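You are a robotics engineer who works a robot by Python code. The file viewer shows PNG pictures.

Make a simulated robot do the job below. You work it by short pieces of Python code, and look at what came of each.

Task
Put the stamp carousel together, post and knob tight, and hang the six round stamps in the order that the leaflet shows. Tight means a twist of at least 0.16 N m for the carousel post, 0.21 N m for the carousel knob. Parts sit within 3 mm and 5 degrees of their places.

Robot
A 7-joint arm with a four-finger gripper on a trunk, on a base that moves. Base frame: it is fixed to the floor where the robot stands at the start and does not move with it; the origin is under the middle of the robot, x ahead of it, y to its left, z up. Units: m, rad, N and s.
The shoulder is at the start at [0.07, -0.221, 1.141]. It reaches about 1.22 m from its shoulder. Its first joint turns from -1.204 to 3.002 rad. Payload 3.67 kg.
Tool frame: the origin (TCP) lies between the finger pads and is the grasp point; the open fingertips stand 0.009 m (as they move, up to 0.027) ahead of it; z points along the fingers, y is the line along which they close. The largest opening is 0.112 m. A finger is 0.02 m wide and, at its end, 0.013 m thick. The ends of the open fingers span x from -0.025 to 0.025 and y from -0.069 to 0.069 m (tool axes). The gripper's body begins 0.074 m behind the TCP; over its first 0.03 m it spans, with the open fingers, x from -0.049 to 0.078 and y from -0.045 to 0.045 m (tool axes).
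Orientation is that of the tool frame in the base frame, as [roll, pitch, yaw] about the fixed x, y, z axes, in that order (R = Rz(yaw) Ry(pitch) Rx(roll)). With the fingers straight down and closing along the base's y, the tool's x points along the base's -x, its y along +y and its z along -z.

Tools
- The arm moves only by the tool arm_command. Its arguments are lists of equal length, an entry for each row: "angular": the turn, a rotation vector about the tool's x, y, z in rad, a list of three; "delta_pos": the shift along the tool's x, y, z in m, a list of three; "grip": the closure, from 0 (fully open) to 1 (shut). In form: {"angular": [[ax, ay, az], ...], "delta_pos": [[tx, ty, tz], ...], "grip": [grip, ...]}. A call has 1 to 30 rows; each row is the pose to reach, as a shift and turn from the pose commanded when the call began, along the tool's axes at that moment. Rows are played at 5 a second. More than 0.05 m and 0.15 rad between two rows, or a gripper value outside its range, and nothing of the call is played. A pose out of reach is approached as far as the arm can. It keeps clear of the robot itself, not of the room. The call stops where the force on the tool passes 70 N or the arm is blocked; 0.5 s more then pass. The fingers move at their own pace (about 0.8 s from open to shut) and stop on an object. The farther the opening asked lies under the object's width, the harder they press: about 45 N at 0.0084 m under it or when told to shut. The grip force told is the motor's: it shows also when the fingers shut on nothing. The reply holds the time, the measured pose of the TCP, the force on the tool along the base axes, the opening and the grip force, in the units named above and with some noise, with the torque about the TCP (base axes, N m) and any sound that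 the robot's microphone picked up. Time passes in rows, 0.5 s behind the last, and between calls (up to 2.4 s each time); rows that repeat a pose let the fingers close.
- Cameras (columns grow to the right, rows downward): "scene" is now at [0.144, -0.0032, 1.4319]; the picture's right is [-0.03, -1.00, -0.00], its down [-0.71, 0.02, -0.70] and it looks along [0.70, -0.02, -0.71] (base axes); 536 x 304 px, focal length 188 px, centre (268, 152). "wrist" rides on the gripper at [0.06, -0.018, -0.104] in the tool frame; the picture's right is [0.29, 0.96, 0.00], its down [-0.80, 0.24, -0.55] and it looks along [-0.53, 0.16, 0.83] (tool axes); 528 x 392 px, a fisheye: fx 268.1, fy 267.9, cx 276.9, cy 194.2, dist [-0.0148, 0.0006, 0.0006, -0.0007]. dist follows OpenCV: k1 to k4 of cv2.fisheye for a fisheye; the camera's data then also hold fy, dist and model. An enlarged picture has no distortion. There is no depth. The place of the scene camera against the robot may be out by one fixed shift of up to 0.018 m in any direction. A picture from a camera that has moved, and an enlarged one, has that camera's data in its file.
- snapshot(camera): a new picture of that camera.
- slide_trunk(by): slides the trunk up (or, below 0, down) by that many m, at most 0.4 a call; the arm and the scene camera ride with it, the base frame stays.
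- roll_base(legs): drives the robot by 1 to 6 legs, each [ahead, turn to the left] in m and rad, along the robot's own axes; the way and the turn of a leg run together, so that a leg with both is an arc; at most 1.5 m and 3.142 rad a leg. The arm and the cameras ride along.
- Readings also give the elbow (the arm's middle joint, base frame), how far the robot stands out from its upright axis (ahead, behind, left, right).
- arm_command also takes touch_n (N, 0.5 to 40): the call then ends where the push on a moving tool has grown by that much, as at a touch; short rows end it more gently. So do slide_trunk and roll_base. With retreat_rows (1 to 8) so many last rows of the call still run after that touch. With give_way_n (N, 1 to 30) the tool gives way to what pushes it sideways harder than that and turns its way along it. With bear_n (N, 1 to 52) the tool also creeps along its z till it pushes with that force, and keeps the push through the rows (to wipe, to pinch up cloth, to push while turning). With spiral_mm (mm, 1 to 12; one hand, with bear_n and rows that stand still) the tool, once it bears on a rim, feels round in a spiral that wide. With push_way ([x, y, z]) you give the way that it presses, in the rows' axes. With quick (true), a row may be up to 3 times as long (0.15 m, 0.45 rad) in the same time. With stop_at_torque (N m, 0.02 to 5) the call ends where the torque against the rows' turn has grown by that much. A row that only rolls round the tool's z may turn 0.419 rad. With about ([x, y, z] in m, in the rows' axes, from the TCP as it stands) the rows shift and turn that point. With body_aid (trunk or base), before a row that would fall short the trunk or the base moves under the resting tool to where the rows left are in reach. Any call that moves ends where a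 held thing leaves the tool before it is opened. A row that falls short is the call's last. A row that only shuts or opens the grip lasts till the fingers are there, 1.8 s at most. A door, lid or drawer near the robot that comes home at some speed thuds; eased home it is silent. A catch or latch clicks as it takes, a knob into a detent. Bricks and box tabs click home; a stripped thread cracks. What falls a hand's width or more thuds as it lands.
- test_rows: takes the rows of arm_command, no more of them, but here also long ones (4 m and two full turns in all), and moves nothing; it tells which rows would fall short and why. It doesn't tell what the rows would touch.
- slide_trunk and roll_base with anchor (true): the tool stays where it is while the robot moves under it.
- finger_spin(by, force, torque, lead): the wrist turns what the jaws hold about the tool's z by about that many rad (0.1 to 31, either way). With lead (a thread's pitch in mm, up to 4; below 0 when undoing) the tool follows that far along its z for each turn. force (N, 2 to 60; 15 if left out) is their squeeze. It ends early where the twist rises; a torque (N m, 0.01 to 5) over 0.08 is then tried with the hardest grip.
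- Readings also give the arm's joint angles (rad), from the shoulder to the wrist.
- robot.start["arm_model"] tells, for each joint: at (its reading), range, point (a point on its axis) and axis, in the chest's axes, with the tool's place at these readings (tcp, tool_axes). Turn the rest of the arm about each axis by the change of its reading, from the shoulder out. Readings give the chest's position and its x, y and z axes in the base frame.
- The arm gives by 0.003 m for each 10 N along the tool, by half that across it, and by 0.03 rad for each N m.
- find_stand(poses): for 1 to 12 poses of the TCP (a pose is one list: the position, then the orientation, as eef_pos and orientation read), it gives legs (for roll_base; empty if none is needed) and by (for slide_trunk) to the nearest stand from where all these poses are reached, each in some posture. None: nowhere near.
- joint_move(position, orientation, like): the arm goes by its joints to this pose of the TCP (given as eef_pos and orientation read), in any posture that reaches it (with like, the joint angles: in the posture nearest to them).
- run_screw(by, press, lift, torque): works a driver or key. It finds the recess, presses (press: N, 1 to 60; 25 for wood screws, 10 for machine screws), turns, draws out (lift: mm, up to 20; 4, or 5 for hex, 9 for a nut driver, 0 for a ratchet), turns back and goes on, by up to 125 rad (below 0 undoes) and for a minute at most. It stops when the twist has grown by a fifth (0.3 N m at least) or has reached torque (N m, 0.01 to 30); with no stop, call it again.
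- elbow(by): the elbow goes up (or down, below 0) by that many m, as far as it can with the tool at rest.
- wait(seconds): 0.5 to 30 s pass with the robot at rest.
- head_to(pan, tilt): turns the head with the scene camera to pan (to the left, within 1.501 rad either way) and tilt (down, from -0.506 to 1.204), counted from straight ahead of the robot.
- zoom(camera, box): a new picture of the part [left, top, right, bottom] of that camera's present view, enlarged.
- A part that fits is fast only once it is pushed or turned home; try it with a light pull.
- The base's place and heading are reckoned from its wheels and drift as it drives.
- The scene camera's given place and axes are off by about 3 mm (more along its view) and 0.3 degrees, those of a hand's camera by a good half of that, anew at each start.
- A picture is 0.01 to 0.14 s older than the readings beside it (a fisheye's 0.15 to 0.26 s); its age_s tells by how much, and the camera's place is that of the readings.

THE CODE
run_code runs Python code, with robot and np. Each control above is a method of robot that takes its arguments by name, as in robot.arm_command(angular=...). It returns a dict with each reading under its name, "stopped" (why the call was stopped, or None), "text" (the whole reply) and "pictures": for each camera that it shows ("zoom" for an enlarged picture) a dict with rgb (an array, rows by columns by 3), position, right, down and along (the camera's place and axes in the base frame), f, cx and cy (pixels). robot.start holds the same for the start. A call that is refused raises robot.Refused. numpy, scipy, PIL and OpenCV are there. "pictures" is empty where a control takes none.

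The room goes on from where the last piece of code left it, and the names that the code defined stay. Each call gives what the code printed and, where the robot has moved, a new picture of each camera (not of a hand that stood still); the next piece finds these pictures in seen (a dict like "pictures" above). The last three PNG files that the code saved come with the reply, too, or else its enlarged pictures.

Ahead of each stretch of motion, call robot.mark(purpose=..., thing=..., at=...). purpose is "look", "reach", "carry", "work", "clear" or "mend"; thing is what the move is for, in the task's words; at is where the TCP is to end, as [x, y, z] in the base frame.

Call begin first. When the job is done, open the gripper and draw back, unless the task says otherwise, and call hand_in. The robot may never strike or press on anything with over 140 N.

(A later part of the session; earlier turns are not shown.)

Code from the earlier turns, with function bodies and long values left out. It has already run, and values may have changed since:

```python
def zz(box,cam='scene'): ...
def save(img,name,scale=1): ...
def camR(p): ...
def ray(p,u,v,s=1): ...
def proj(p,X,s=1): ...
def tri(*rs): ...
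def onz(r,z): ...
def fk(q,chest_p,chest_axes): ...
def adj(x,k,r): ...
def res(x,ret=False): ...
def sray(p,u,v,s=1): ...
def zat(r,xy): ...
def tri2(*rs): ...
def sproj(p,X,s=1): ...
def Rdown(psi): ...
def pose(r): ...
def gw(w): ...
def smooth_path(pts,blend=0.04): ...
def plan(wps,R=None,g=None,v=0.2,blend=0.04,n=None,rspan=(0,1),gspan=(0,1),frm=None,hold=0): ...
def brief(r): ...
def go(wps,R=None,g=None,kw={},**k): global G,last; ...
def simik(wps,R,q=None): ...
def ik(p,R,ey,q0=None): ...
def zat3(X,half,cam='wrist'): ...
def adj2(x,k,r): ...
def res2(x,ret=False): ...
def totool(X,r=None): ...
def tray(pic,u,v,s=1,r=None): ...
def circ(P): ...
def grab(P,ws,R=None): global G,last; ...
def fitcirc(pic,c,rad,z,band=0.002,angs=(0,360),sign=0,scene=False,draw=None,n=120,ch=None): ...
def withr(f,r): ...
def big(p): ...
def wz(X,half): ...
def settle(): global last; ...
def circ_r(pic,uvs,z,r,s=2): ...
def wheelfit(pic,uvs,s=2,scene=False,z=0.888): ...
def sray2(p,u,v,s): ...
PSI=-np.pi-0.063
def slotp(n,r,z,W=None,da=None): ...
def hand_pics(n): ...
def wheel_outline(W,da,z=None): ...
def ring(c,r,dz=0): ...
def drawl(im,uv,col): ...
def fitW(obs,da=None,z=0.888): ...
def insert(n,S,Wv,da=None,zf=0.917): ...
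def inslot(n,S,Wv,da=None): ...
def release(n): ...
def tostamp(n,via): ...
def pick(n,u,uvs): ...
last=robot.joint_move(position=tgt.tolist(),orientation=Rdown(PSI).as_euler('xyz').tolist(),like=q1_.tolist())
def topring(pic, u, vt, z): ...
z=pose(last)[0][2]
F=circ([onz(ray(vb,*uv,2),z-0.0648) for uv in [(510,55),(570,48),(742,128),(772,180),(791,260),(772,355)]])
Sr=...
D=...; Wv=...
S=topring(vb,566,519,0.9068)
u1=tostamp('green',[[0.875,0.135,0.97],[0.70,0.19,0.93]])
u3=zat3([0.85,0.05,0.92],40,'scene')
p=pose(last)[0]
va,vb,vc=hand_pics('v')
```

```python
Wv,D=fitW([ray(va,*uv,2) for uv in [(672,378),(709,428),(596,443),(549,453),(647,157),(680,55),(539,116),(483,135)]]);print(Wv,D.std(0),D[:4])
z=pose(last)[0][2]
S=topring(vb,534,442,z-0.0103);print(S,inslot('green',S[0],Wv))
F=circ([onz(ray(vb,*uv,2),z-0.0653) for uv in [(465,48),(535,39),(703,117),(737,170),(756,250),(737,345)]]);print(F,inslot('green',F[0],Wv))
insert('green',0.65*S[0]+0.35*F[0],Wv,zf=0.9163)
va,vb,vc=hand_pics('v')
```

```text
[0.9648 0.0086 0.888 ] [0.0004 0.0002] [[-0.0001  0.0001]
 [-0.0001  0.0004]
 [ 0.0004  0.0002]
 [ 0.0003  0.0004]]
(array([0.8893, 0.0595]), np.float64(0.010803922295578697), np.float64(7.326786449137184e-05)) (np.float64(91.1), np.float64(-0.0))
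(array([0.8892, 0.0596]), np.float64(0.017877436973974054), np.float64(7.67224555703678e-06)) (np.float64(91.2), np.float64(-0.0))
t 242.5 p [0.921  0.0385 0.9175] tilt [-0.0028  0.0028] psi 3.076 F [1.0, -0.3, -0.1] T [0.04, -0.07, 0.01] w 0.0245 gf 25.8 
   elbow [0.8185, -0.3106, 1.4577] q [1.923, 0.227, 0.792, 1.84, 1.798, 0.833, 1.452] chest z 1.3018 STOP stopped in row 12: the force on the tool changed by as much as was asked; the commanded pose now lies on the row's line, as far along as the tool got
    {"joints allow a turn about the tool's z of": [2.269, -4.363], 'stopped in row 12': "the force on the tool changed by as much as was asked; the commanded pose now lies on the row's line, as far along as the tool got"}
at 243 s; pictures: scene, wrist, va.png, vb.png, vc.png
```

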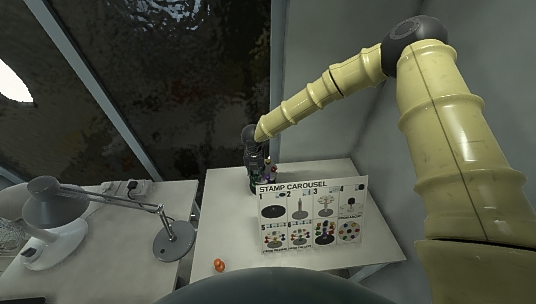

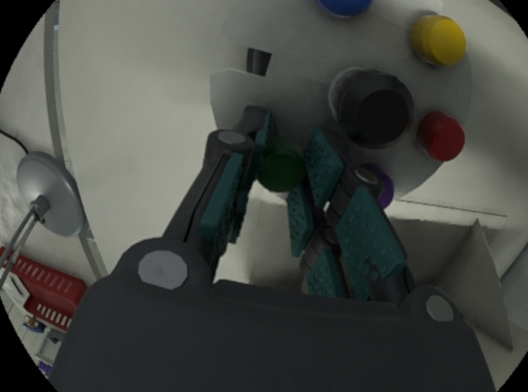

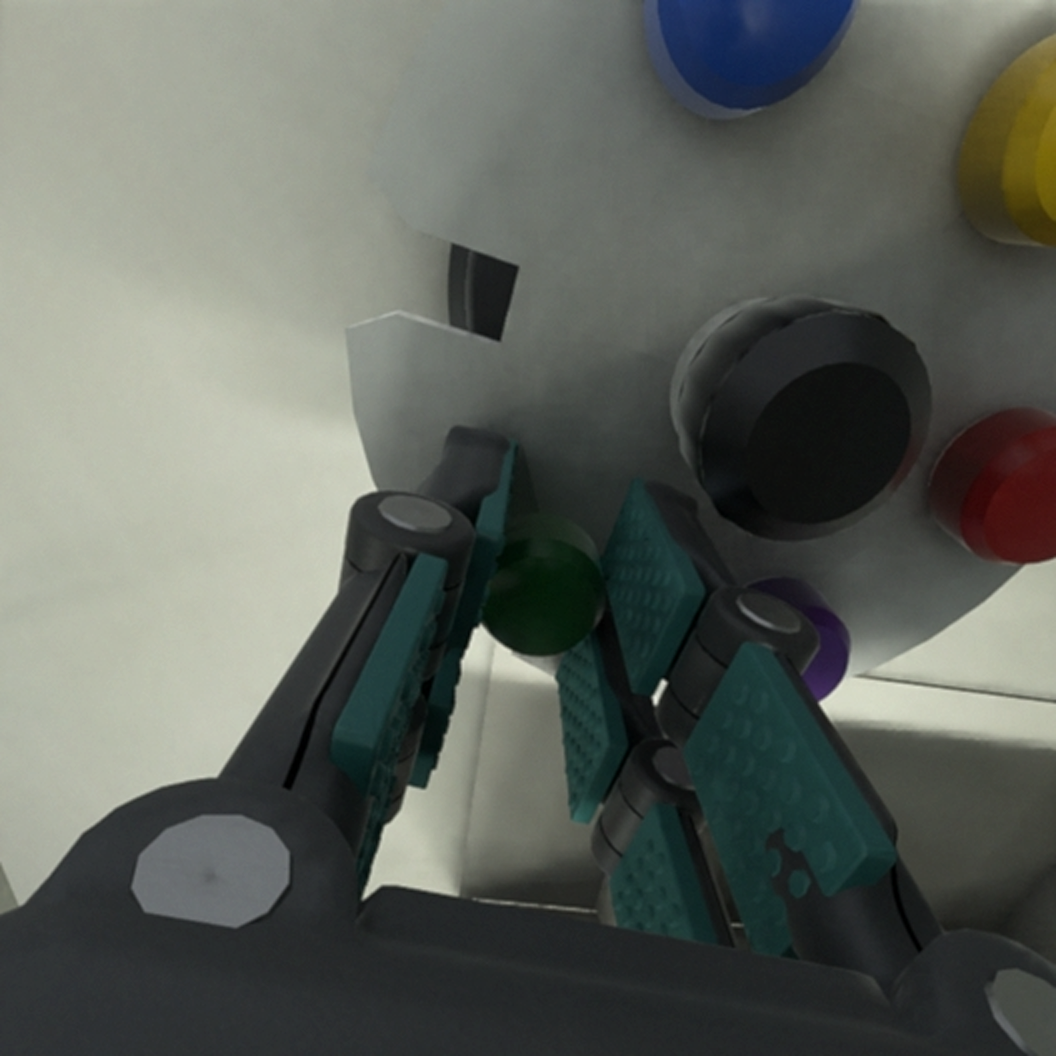

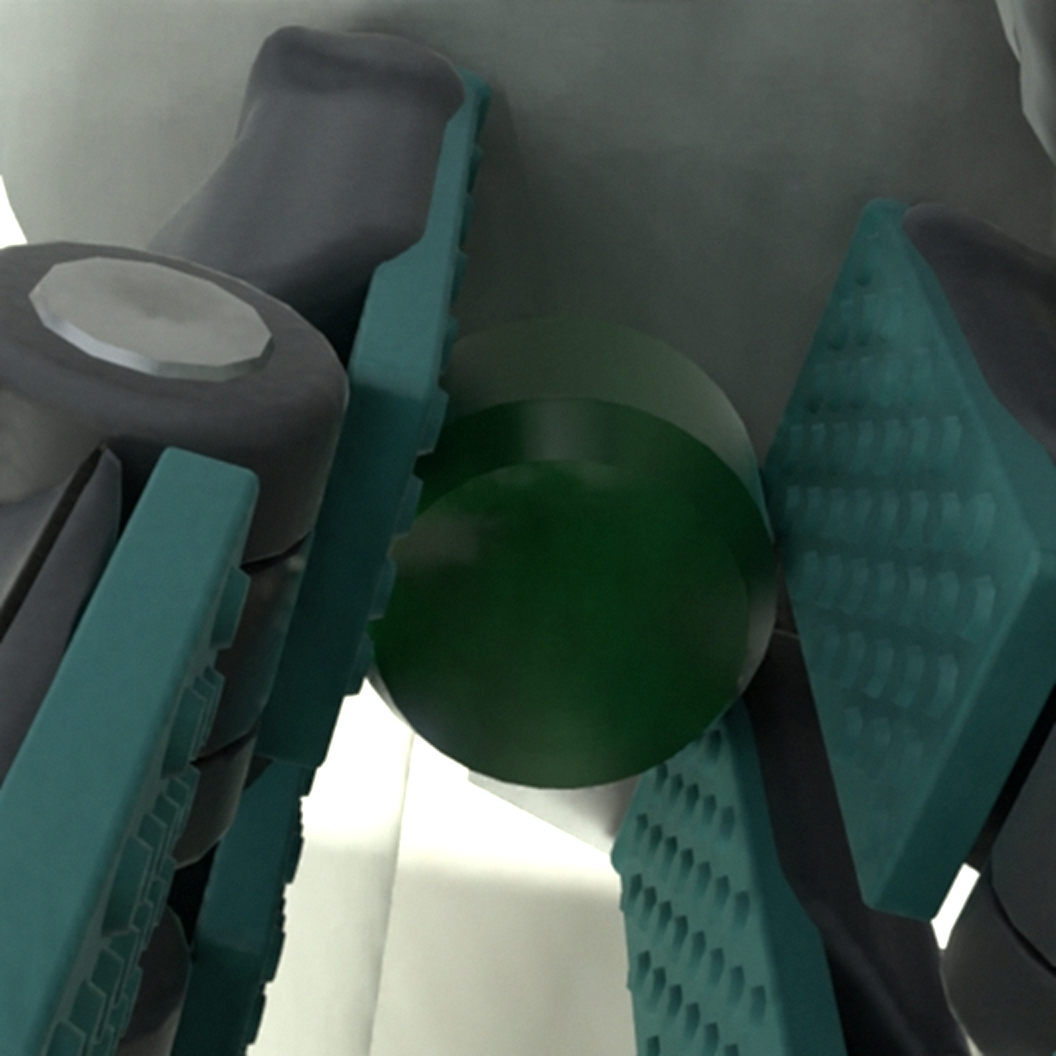

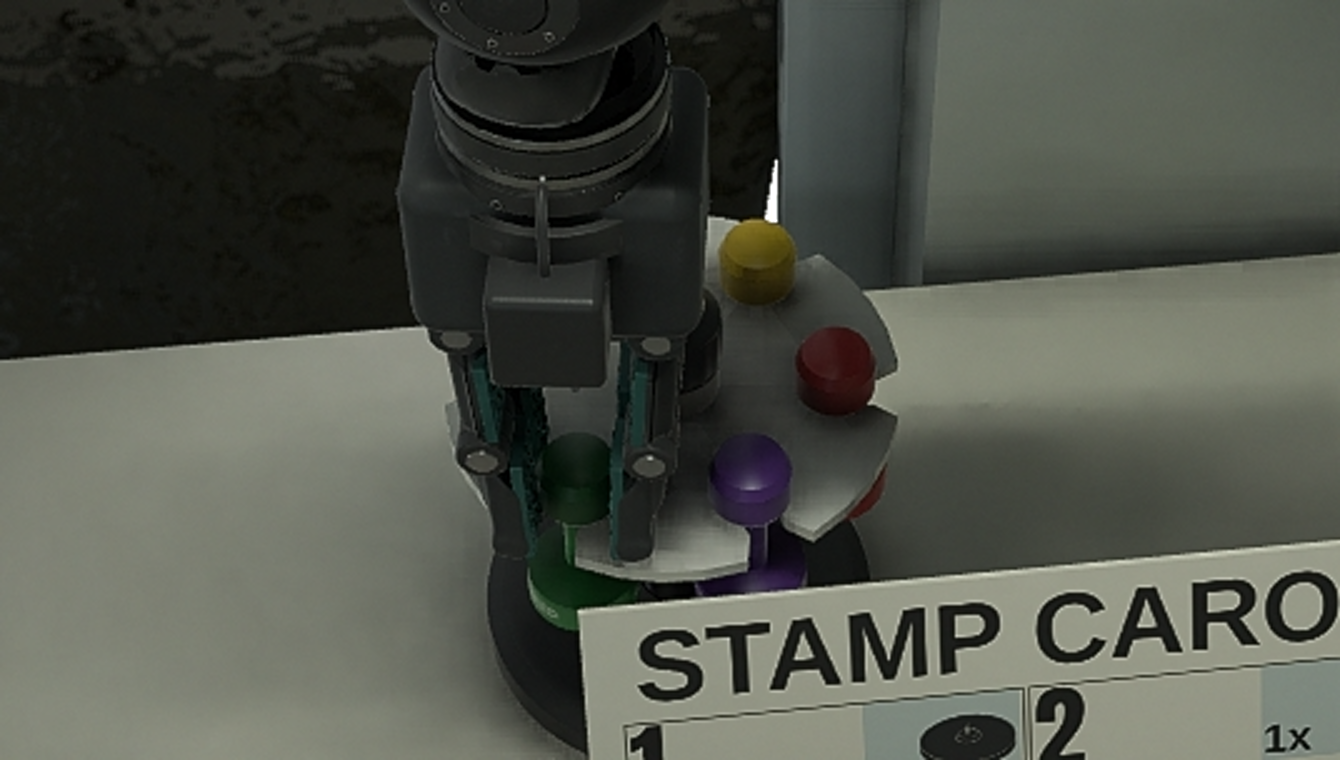

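```python
Wv,D=fitW([ray(va,*uv,2) for uv in [(519,266),(501,343),(399,313),(346,331)]]+[ray(vb,469,780,2)]);print(Wv,D.std(0))
S=topring(vb,562,461,0.9068);print(S,inslot('green',S[0],Wv))
assert abs(inslot('green',S[0],Wv)[0]-53.3)<1.8
release('green')
u1=tostamp('orange',[[0.85,0.135,0.97],[0.62,0.172,0.93]])
u3=zat3([0.9655,0.009,0.89],26,'scene');save(u3['rgb'],'u3.png',2.5)
```

```text
[0.9651 0.0075 0.888 ] [0.0005 0.0003]
(array([0.9214, 0.0381]), np.float64(0.010839887002483374), np.float64(7.388796527719248e-05)) (np.float64(53.4), np.float64(-0.8))
t 243.3 p [0.92   0.0389 0.9158] tilt [-0.0028  0.0028] psi 3.076 F [0.3, 0.8, 0.6] T [0.0, -0.02, -0.01] w 0.0339 gf 0.1 
   elbow [0.8185, -0.3106, 1.4577] q [1.922, 0.225, 0.792, 1.838, 1.799, 0.833, 1.452] chest z 1.3019  
    {'mean force': [0.09, -0.15, 0.18], "joints allow a turn about the tool's z of": [2.269, -4.363]}
t 246.3 p [0.5969 0.1747 0.8735] tilt [-0.0011 -0.0015] psi 3.086 F [0.1, 0.2, 0.3] T [-0.04, 0.02, 0.01] w 0.0463 gf 0.2 
   elbow [0.8188, -0.0868, 1.4347] q [1.88, -0.204, 0.892, 2.199, 1.379, 0.798, 2.433] chest z 1.3041  
    {"joints allow a turn about the tool's z of": [0.698, -1.92]}
t 246.8 p [0.5973 0.1743 0.8738] tilt [-0.001   0.0006] psi 3.084 F [0.0, -0.3, -1.0] T [0.0, -0.03, 0.01] w 0.0463 gf 0.1 
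   elbow [0.8159, -0.0864, 1.4368] q [1.881, -0.204, 0.892, 2.199, 1.379, 0.798, 2.433] chest z 1.304  
    {'mean force': [-0.28, 0.34, -0.17]}
at 247 s; pictures: scene, wrist, u1.png, u3.png
```

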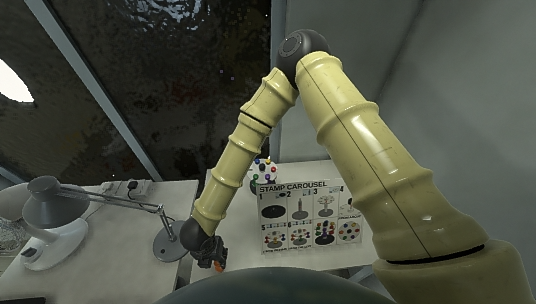

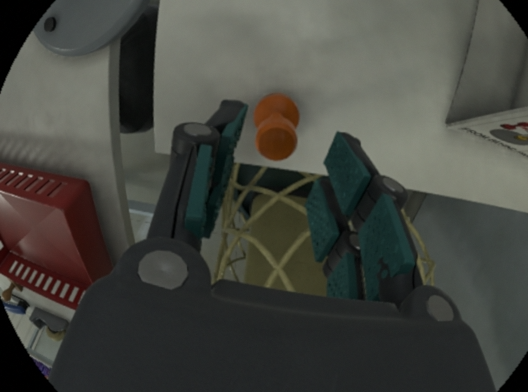

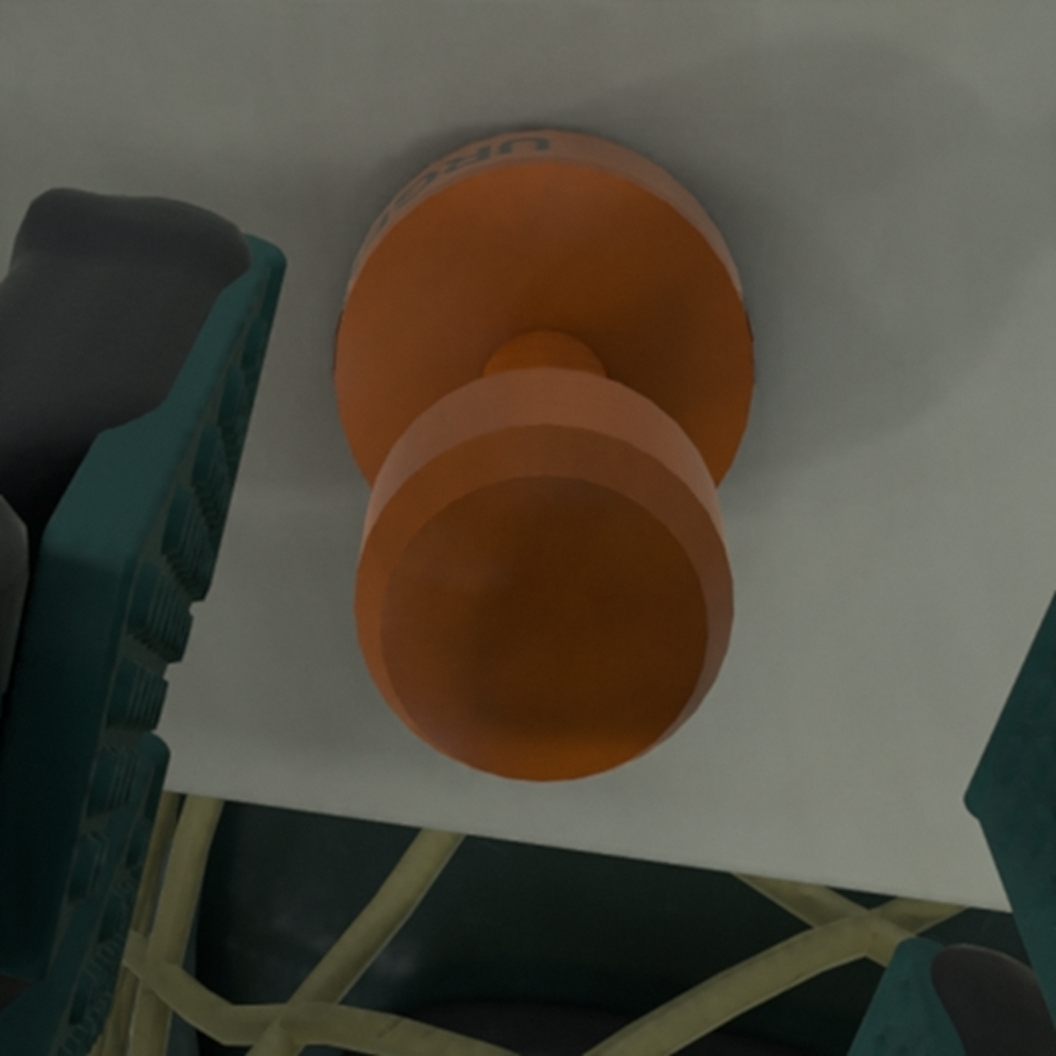

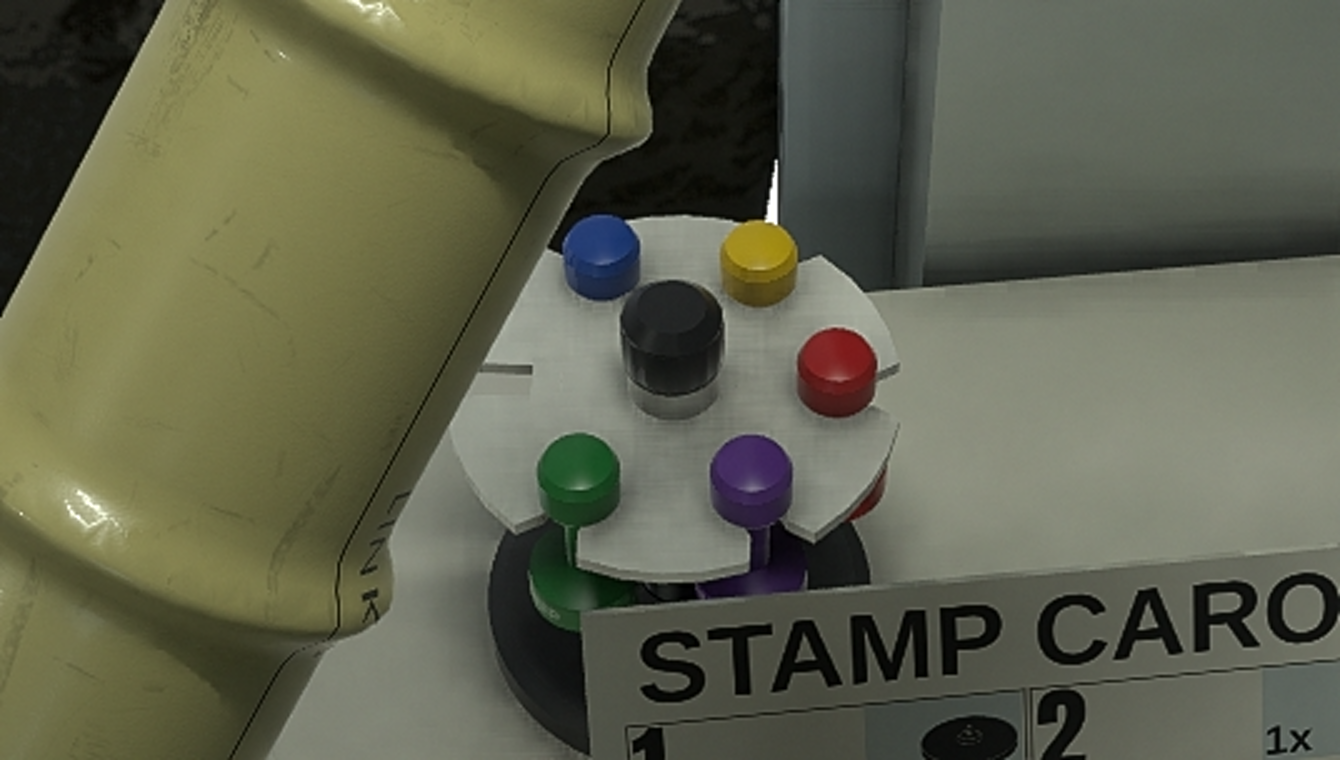

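```python
pick('orange',u1,[(381,631),(430,520),(545,476),(661,522),(708,631),(657,741),(544,781),(430,739)])
p=pose(last)[0]
go([[p[0]+0.004,p[1],0.924],[0.965,0.135,0.925],slotp('orange',0.092,0.925)],Rdown(PSI),v=0.2,blend=[0.045,0.03])
settle()
va,vb,vc=hand_pics('v')
```

```text
orange (array([0.5975, 0.1763]), np.float64(0.010949119865075034), np.float64(3.733405767687336e-05))
t 247.8 p [0.5979 0.1784 0.8368] tilt [-0.003  -0.0004] psi 3.074 F [-0.6, 0.8, -0.4] T [-0.01, 0.01, 0.02] w 0.0433 gf 0.0 
   elbow [0.8288, -0.0959, 1.382] q [1.775, -0.188, 0.873, 2.159, 1.306, 0.85, 2.443] chest z 1.3022  
    {"joints allow a turn about the tool's z of": [1.222, -1.571]}
t 249.0 p [0.5978 0.1775 0.8377] tilt [ 0.0029 -0.0018] psi 3.074 F [0.7, -0.8, -0.5] T [-0.04, 0.02, 0.01] w 0.0237 gf 22.2 
   elbow [0.8293, -0.0903, 1.3833] q [1.777, -0.192, 0.873, 2.161, 1.3, 0.855, 2.45] chest z 1.3026  
    {'mean force': [-0.01, -0.01, 0.11], "joints allow a turn about the tool's z of": [1.222, -1.571]}
t 252.4 p [0.9718 0.0996 0.9241] tilt [-0.0032 -0.0034] psi 3.083 F [0.2, 0.0, -0.4] T [-0.01, 0.03, 0.0] w 0.0237 gf 22.0 
   elbow [0.8388, -0.2824, 1.406] q [1.815, 0.178, 0.934, 1.649, 1.812, 0.979, 1.379] chest z 1.3026  
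    {"joints allow a turn about the tool's z of": [2.269, -4.363]}
t 252.9 p [0.9717 0.0995 0.9242] tilt [-0.0012 -0.0035] psi 3.083 F [0.2, 0.2, 0.2] T [-0.01, 0.02, 0.04] w 0.0237 gf 21.3 
   elbow [0.8385, -0.283, 1.4069] q [1.815, 0.176, 0.934, 1.648, 1.812, 0.979, 1.379] chest z 1.3026  
    {'mean force': [-0.38, -0.03, -0.2]}
at 253 s; pictures: scene, wrist, va.png, vb.png, vc.png
```

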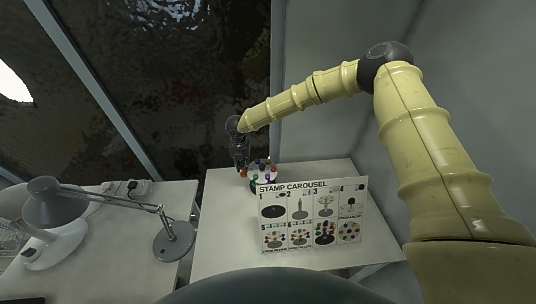

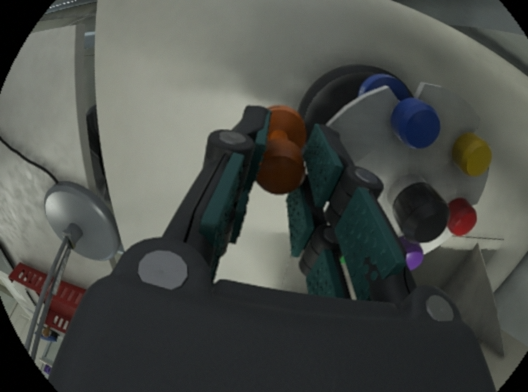

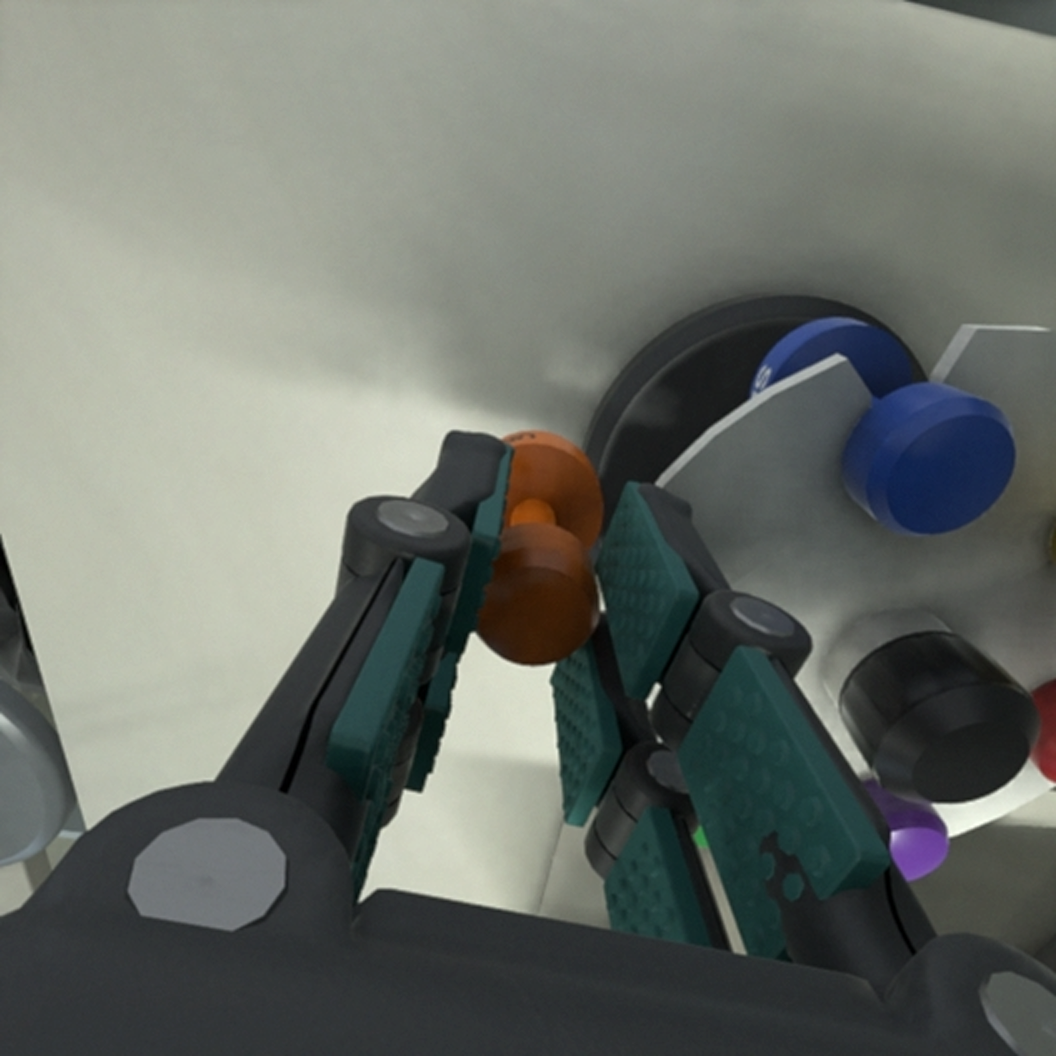

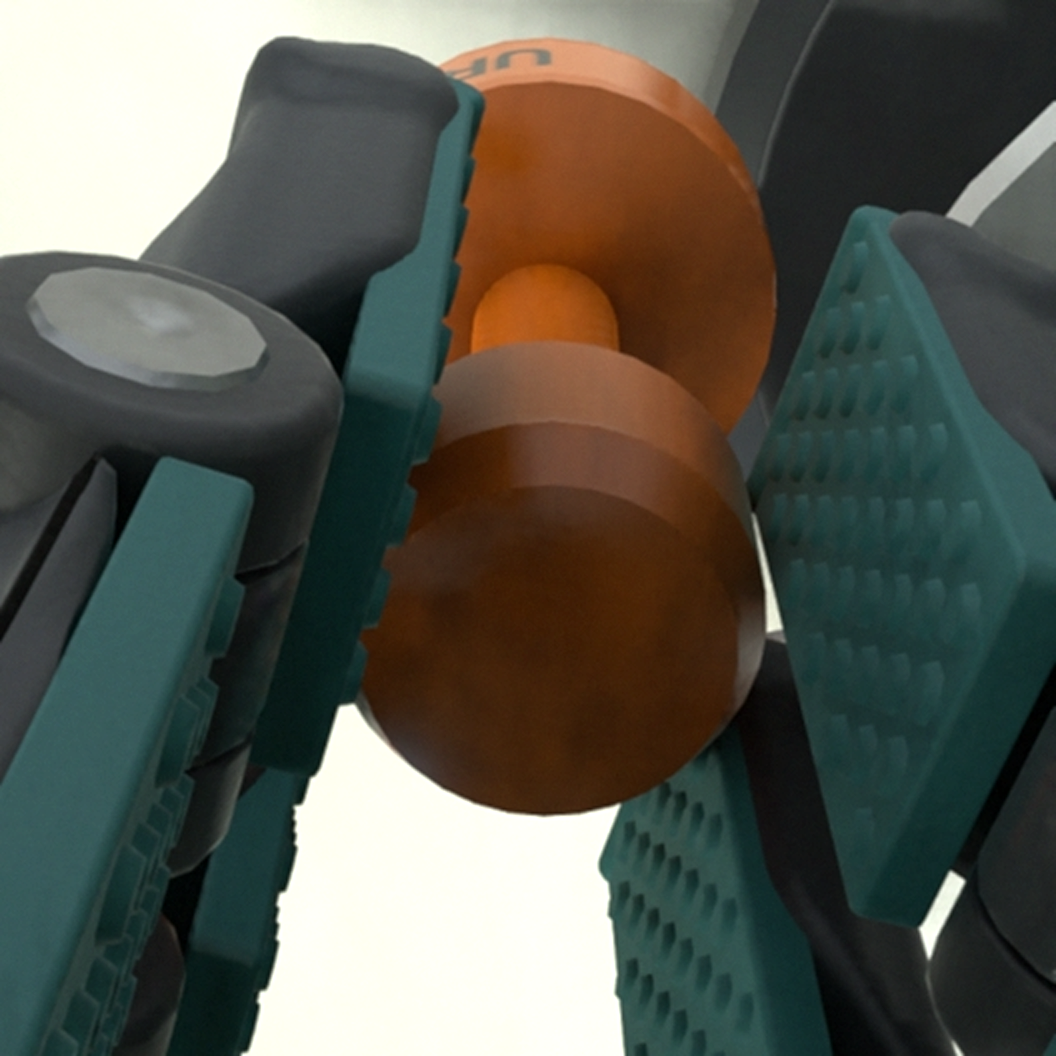

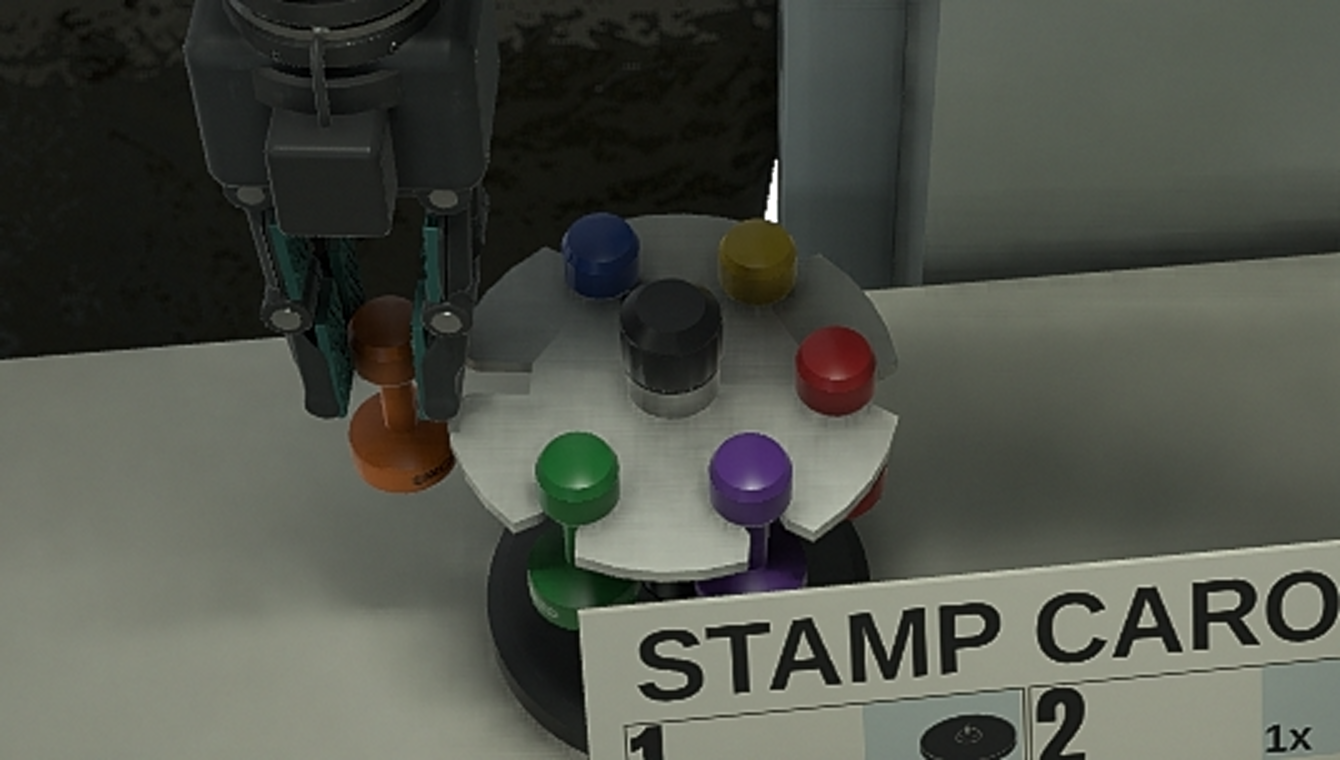

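```python
Wv,D=fitW([ray(va,*uv,2) for uv in [(847,360),(871,396),(974,331),(942,382)]]);print(Wv,D)
Kn=onz(ray(va,968,767,2),0.926);print('knob',Kn)
z=pose(last)[0][2]
S=topring(vb,550,487,z-0.0105);print(S,inslot('orange',S[0],Wv))
F=circ([onz(ray(vb,*uv,2),z-0.0655) for uv in [(490,88),(555,81),(670,114),(747,195),(775,295),(755,393)]]);print(F,inslot('orange',F[0],Wv))
Wv[:2]=0.6*Wv[:2]+0.4*Kn[:2]
insert('orange',0.65*S[0]+0.35*F[0],Wv,zf=0.9165)
va,vb,vc=hand_pics('v')
```

```text
[0.9633 0.0083 0.888 ] [[-0.0018  0.    ]
 [-0.0015  0.0001]
 [-0.0017 -0.0003]
 [-0.0017 -0.0003]]
knob [0.9635 0.0081 0.926 ]
(array([0.97  , 0.0993]), np.float64(0.010963493308559162), np.float64(8.197221321893156e-05)) (np.float64(91.3), np.float64(-0.4))
(array([0.9698, 0.099 ]), np.float64(0.018261066718833784), np.float64(5.213888482017393e-05)) (np.float64(91.0), np.float64(-0.2))
t 255.8 p [0.9705 0.0623 0.9171] tilt [-0.0012 -0.0035] psi 3.083 F [-0.6, -0.2, 1.2] T [0.01, -0.01, 0.0] w 0.0237 gf 21.9 
   elbow [0.8325, -0.3105, 1.4102] q [1.824, 0.234, 0.908, 1.693, 1.787, 0.958, 1.367] chest z 1.3026 STOP stopped in row 12: the force on the tool changed by as much as was asked; the commanded pose now lies on the row's line, as far along as the tool got
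    {"joints allow a turn about the tool's z of": [2.269, -4.363], 'stopped in row 12': "the force on the tool changed by as much as was asked; the commanded pose now lies on the row's line, as far along as the tool got"}
at 256 s; pictures: scene, wrist, va.png, vb.png, vc.png
```

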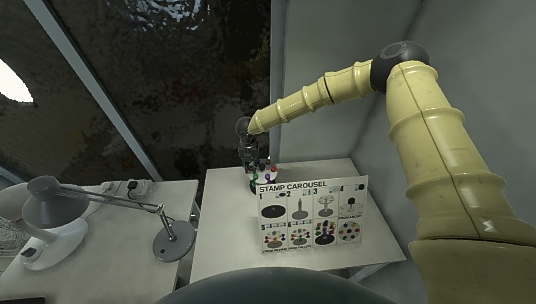

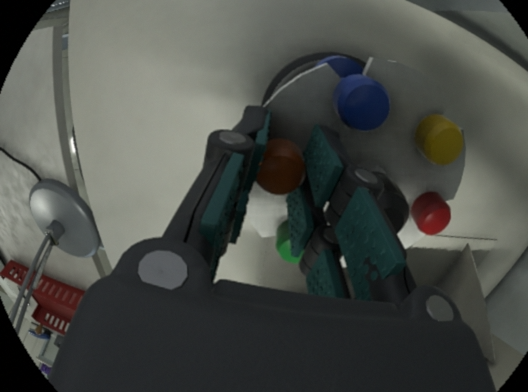

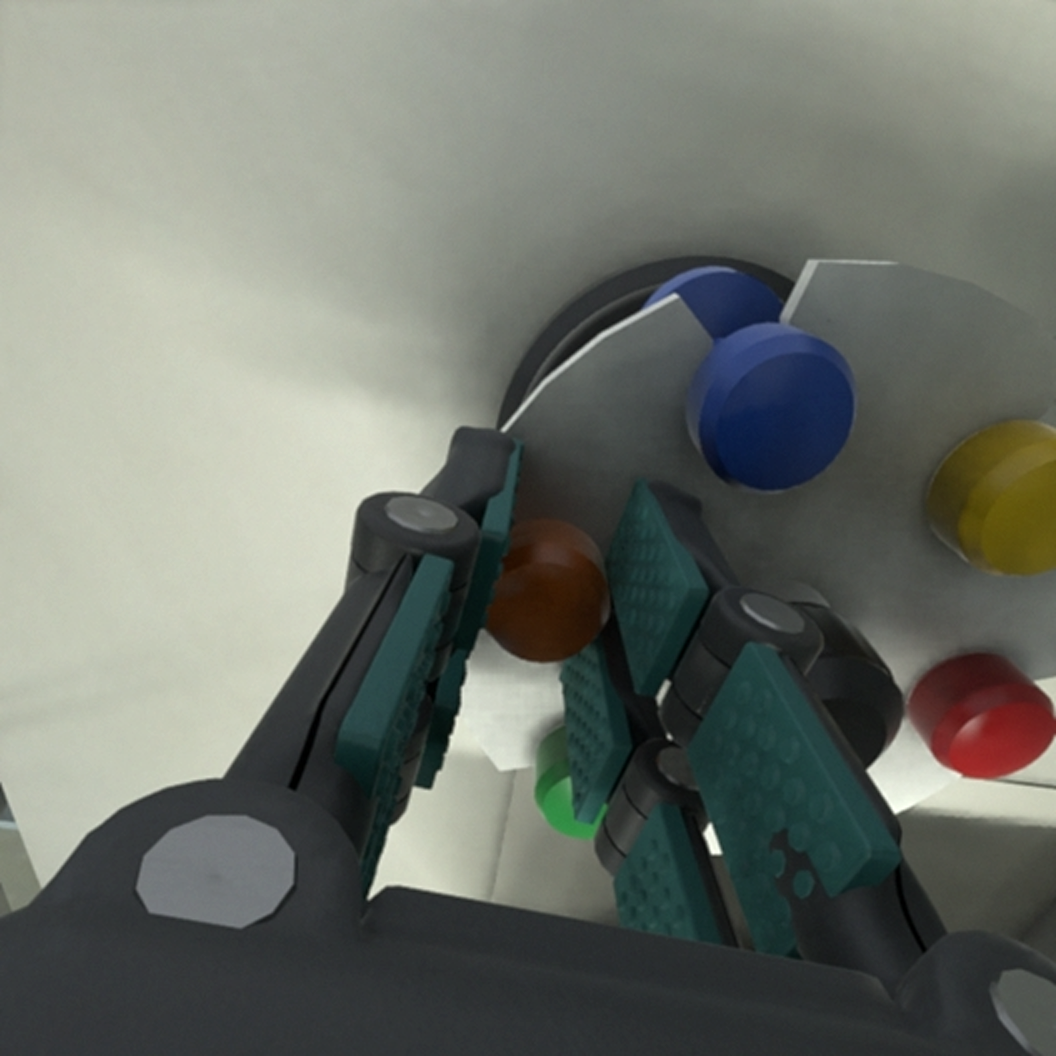

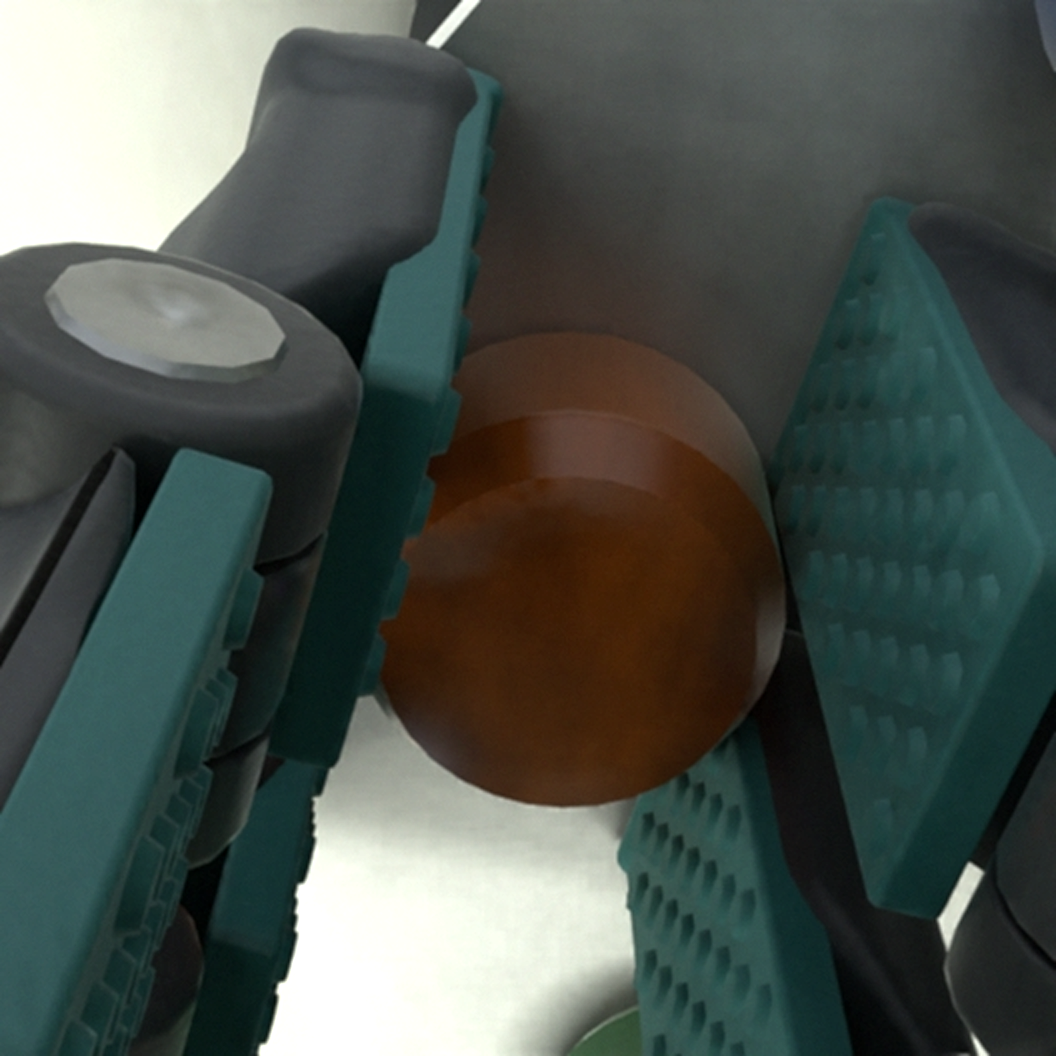

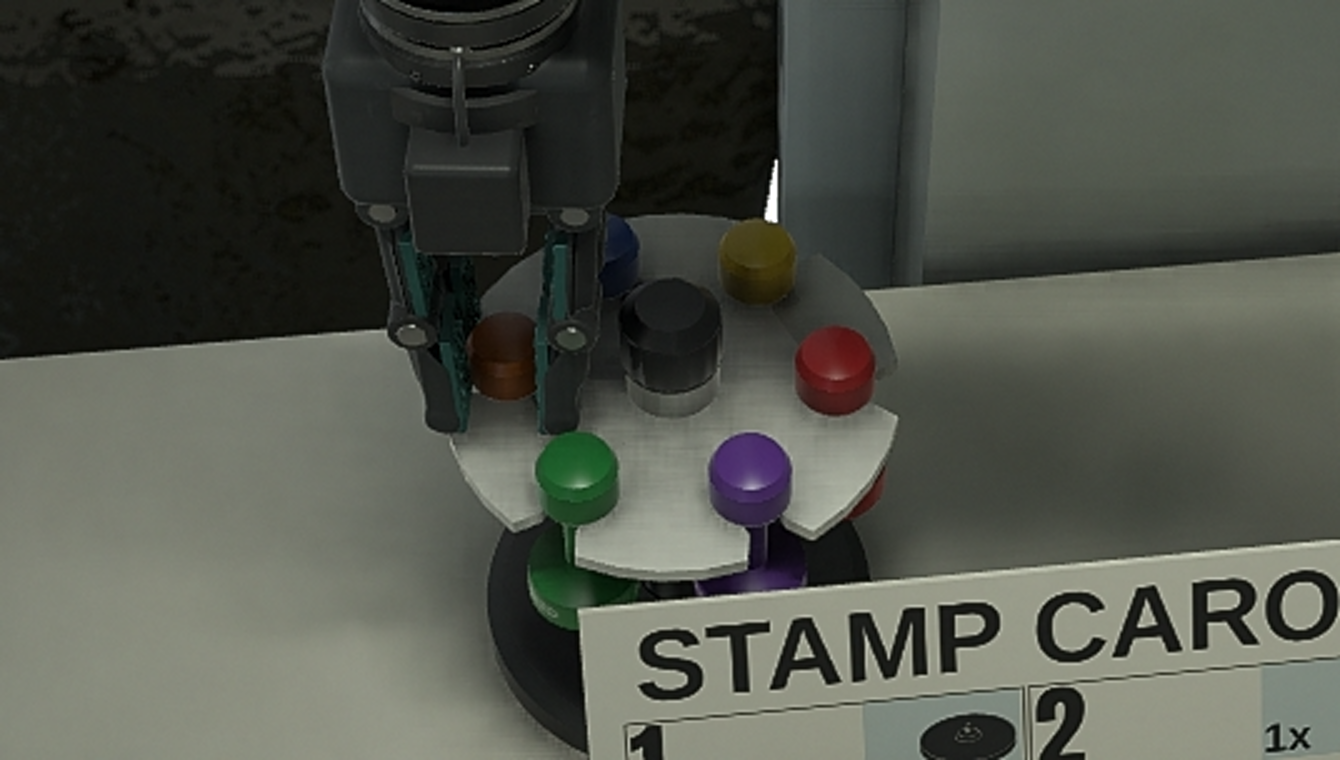

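```python
Wv,D=fitW([ray(va,*uv,2) for uv in [(681,298),(716,341),(818,264),(790,324),(500,771)]]);print(Wv,D.std(0))
S=topring(vb,571,478,0.9068);print(S,inslot('orange',S[0],Wv))
assert abs(inslot('orange',S[0],Wv)[0]-53.3)<1.8
release('orange')
p=pose(last)[0]
robot.mark(purpose='clear',thing='stamp carousel',at=[0.93,0.13,1.09])
go([[p[0],p[1],1.0],[0.93,0.13,1.09]],Rdown(PSI),g=0.0,v=0.18,blend=0.03,gspan=(0.5,0.95))
settle()
x1=wz([0.965,0.0085,0.89],80);save(big(x1),'x1.png')
x2=zat3([0.9655,0.009,0.88],19,'scene');save(x2['rgb'],'x2.png',2.5)
x3=zz([130,130,420,300]);save(x3['rgb'],'x3.png',2.5)
```

```text
[0.9651 0.008  0.888 ] [0.0004 0.0002]
(array([0.9702, 0.0614]), np.float64(0.010891308337210784), np.float64(8.004072661343073e-05)) (np.float64(53.7), np.float64(-1.3))
t 256.3 p [0.9685 0.0616 0.9163] tilt [-0.0012 -0.0035] psi 3.083 F [0.0, -0.7, 0.7] T [-0.02, -0.03, -0.02] w 0.0337 gf 0.5 
   elbow [0.8329, -0.3121, 1.4092] q [1.824, 0.234, 0.906, 1.696, 1.785, 0.958, 1.368] chest z 1.3026  
    {'mean force': [0.03, -0.87, 0.86], "joints allow a turn about the tool's z of": [2.269, -4.363]}
t 258.5 p [0.9305 0.1302 1.0915] tilt [-0.0019  0.0017] psi 3.077 F [-0.5, 0.0, 0.6] T [-0.05, 0.01, 0.02] w 0.1121 gf 0.0 
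   elbow [0.8028, -0.2887, 1.5105] q [2.019, 0.199, 1.061, 1.759, 1.972, 1.115, 1.419] chest z 1.3026  
    {"joints allow a turn about the tool's z of": [2.094, -4.363]}
t 259.0 p [0.9309 0.13   1.0911] tilt [-0.0039  0.0018] psi 3.077 F [0.2, 0.3, -0.2] T [0.01, -0.01, 0.03] w 0.1121 gf 0.0 
   elbow [0.8033, -0.2889, 1.5126] q [2.018, 0.199, 1.061, 1.758, 1.972, 1.115, 1.417] chest z 1.3026  
    {'mean force': [-0.25, -0.47, 0.11]}
at 259 s; pictures: scene, wrist, x1.png, x2.png, x3.png
```

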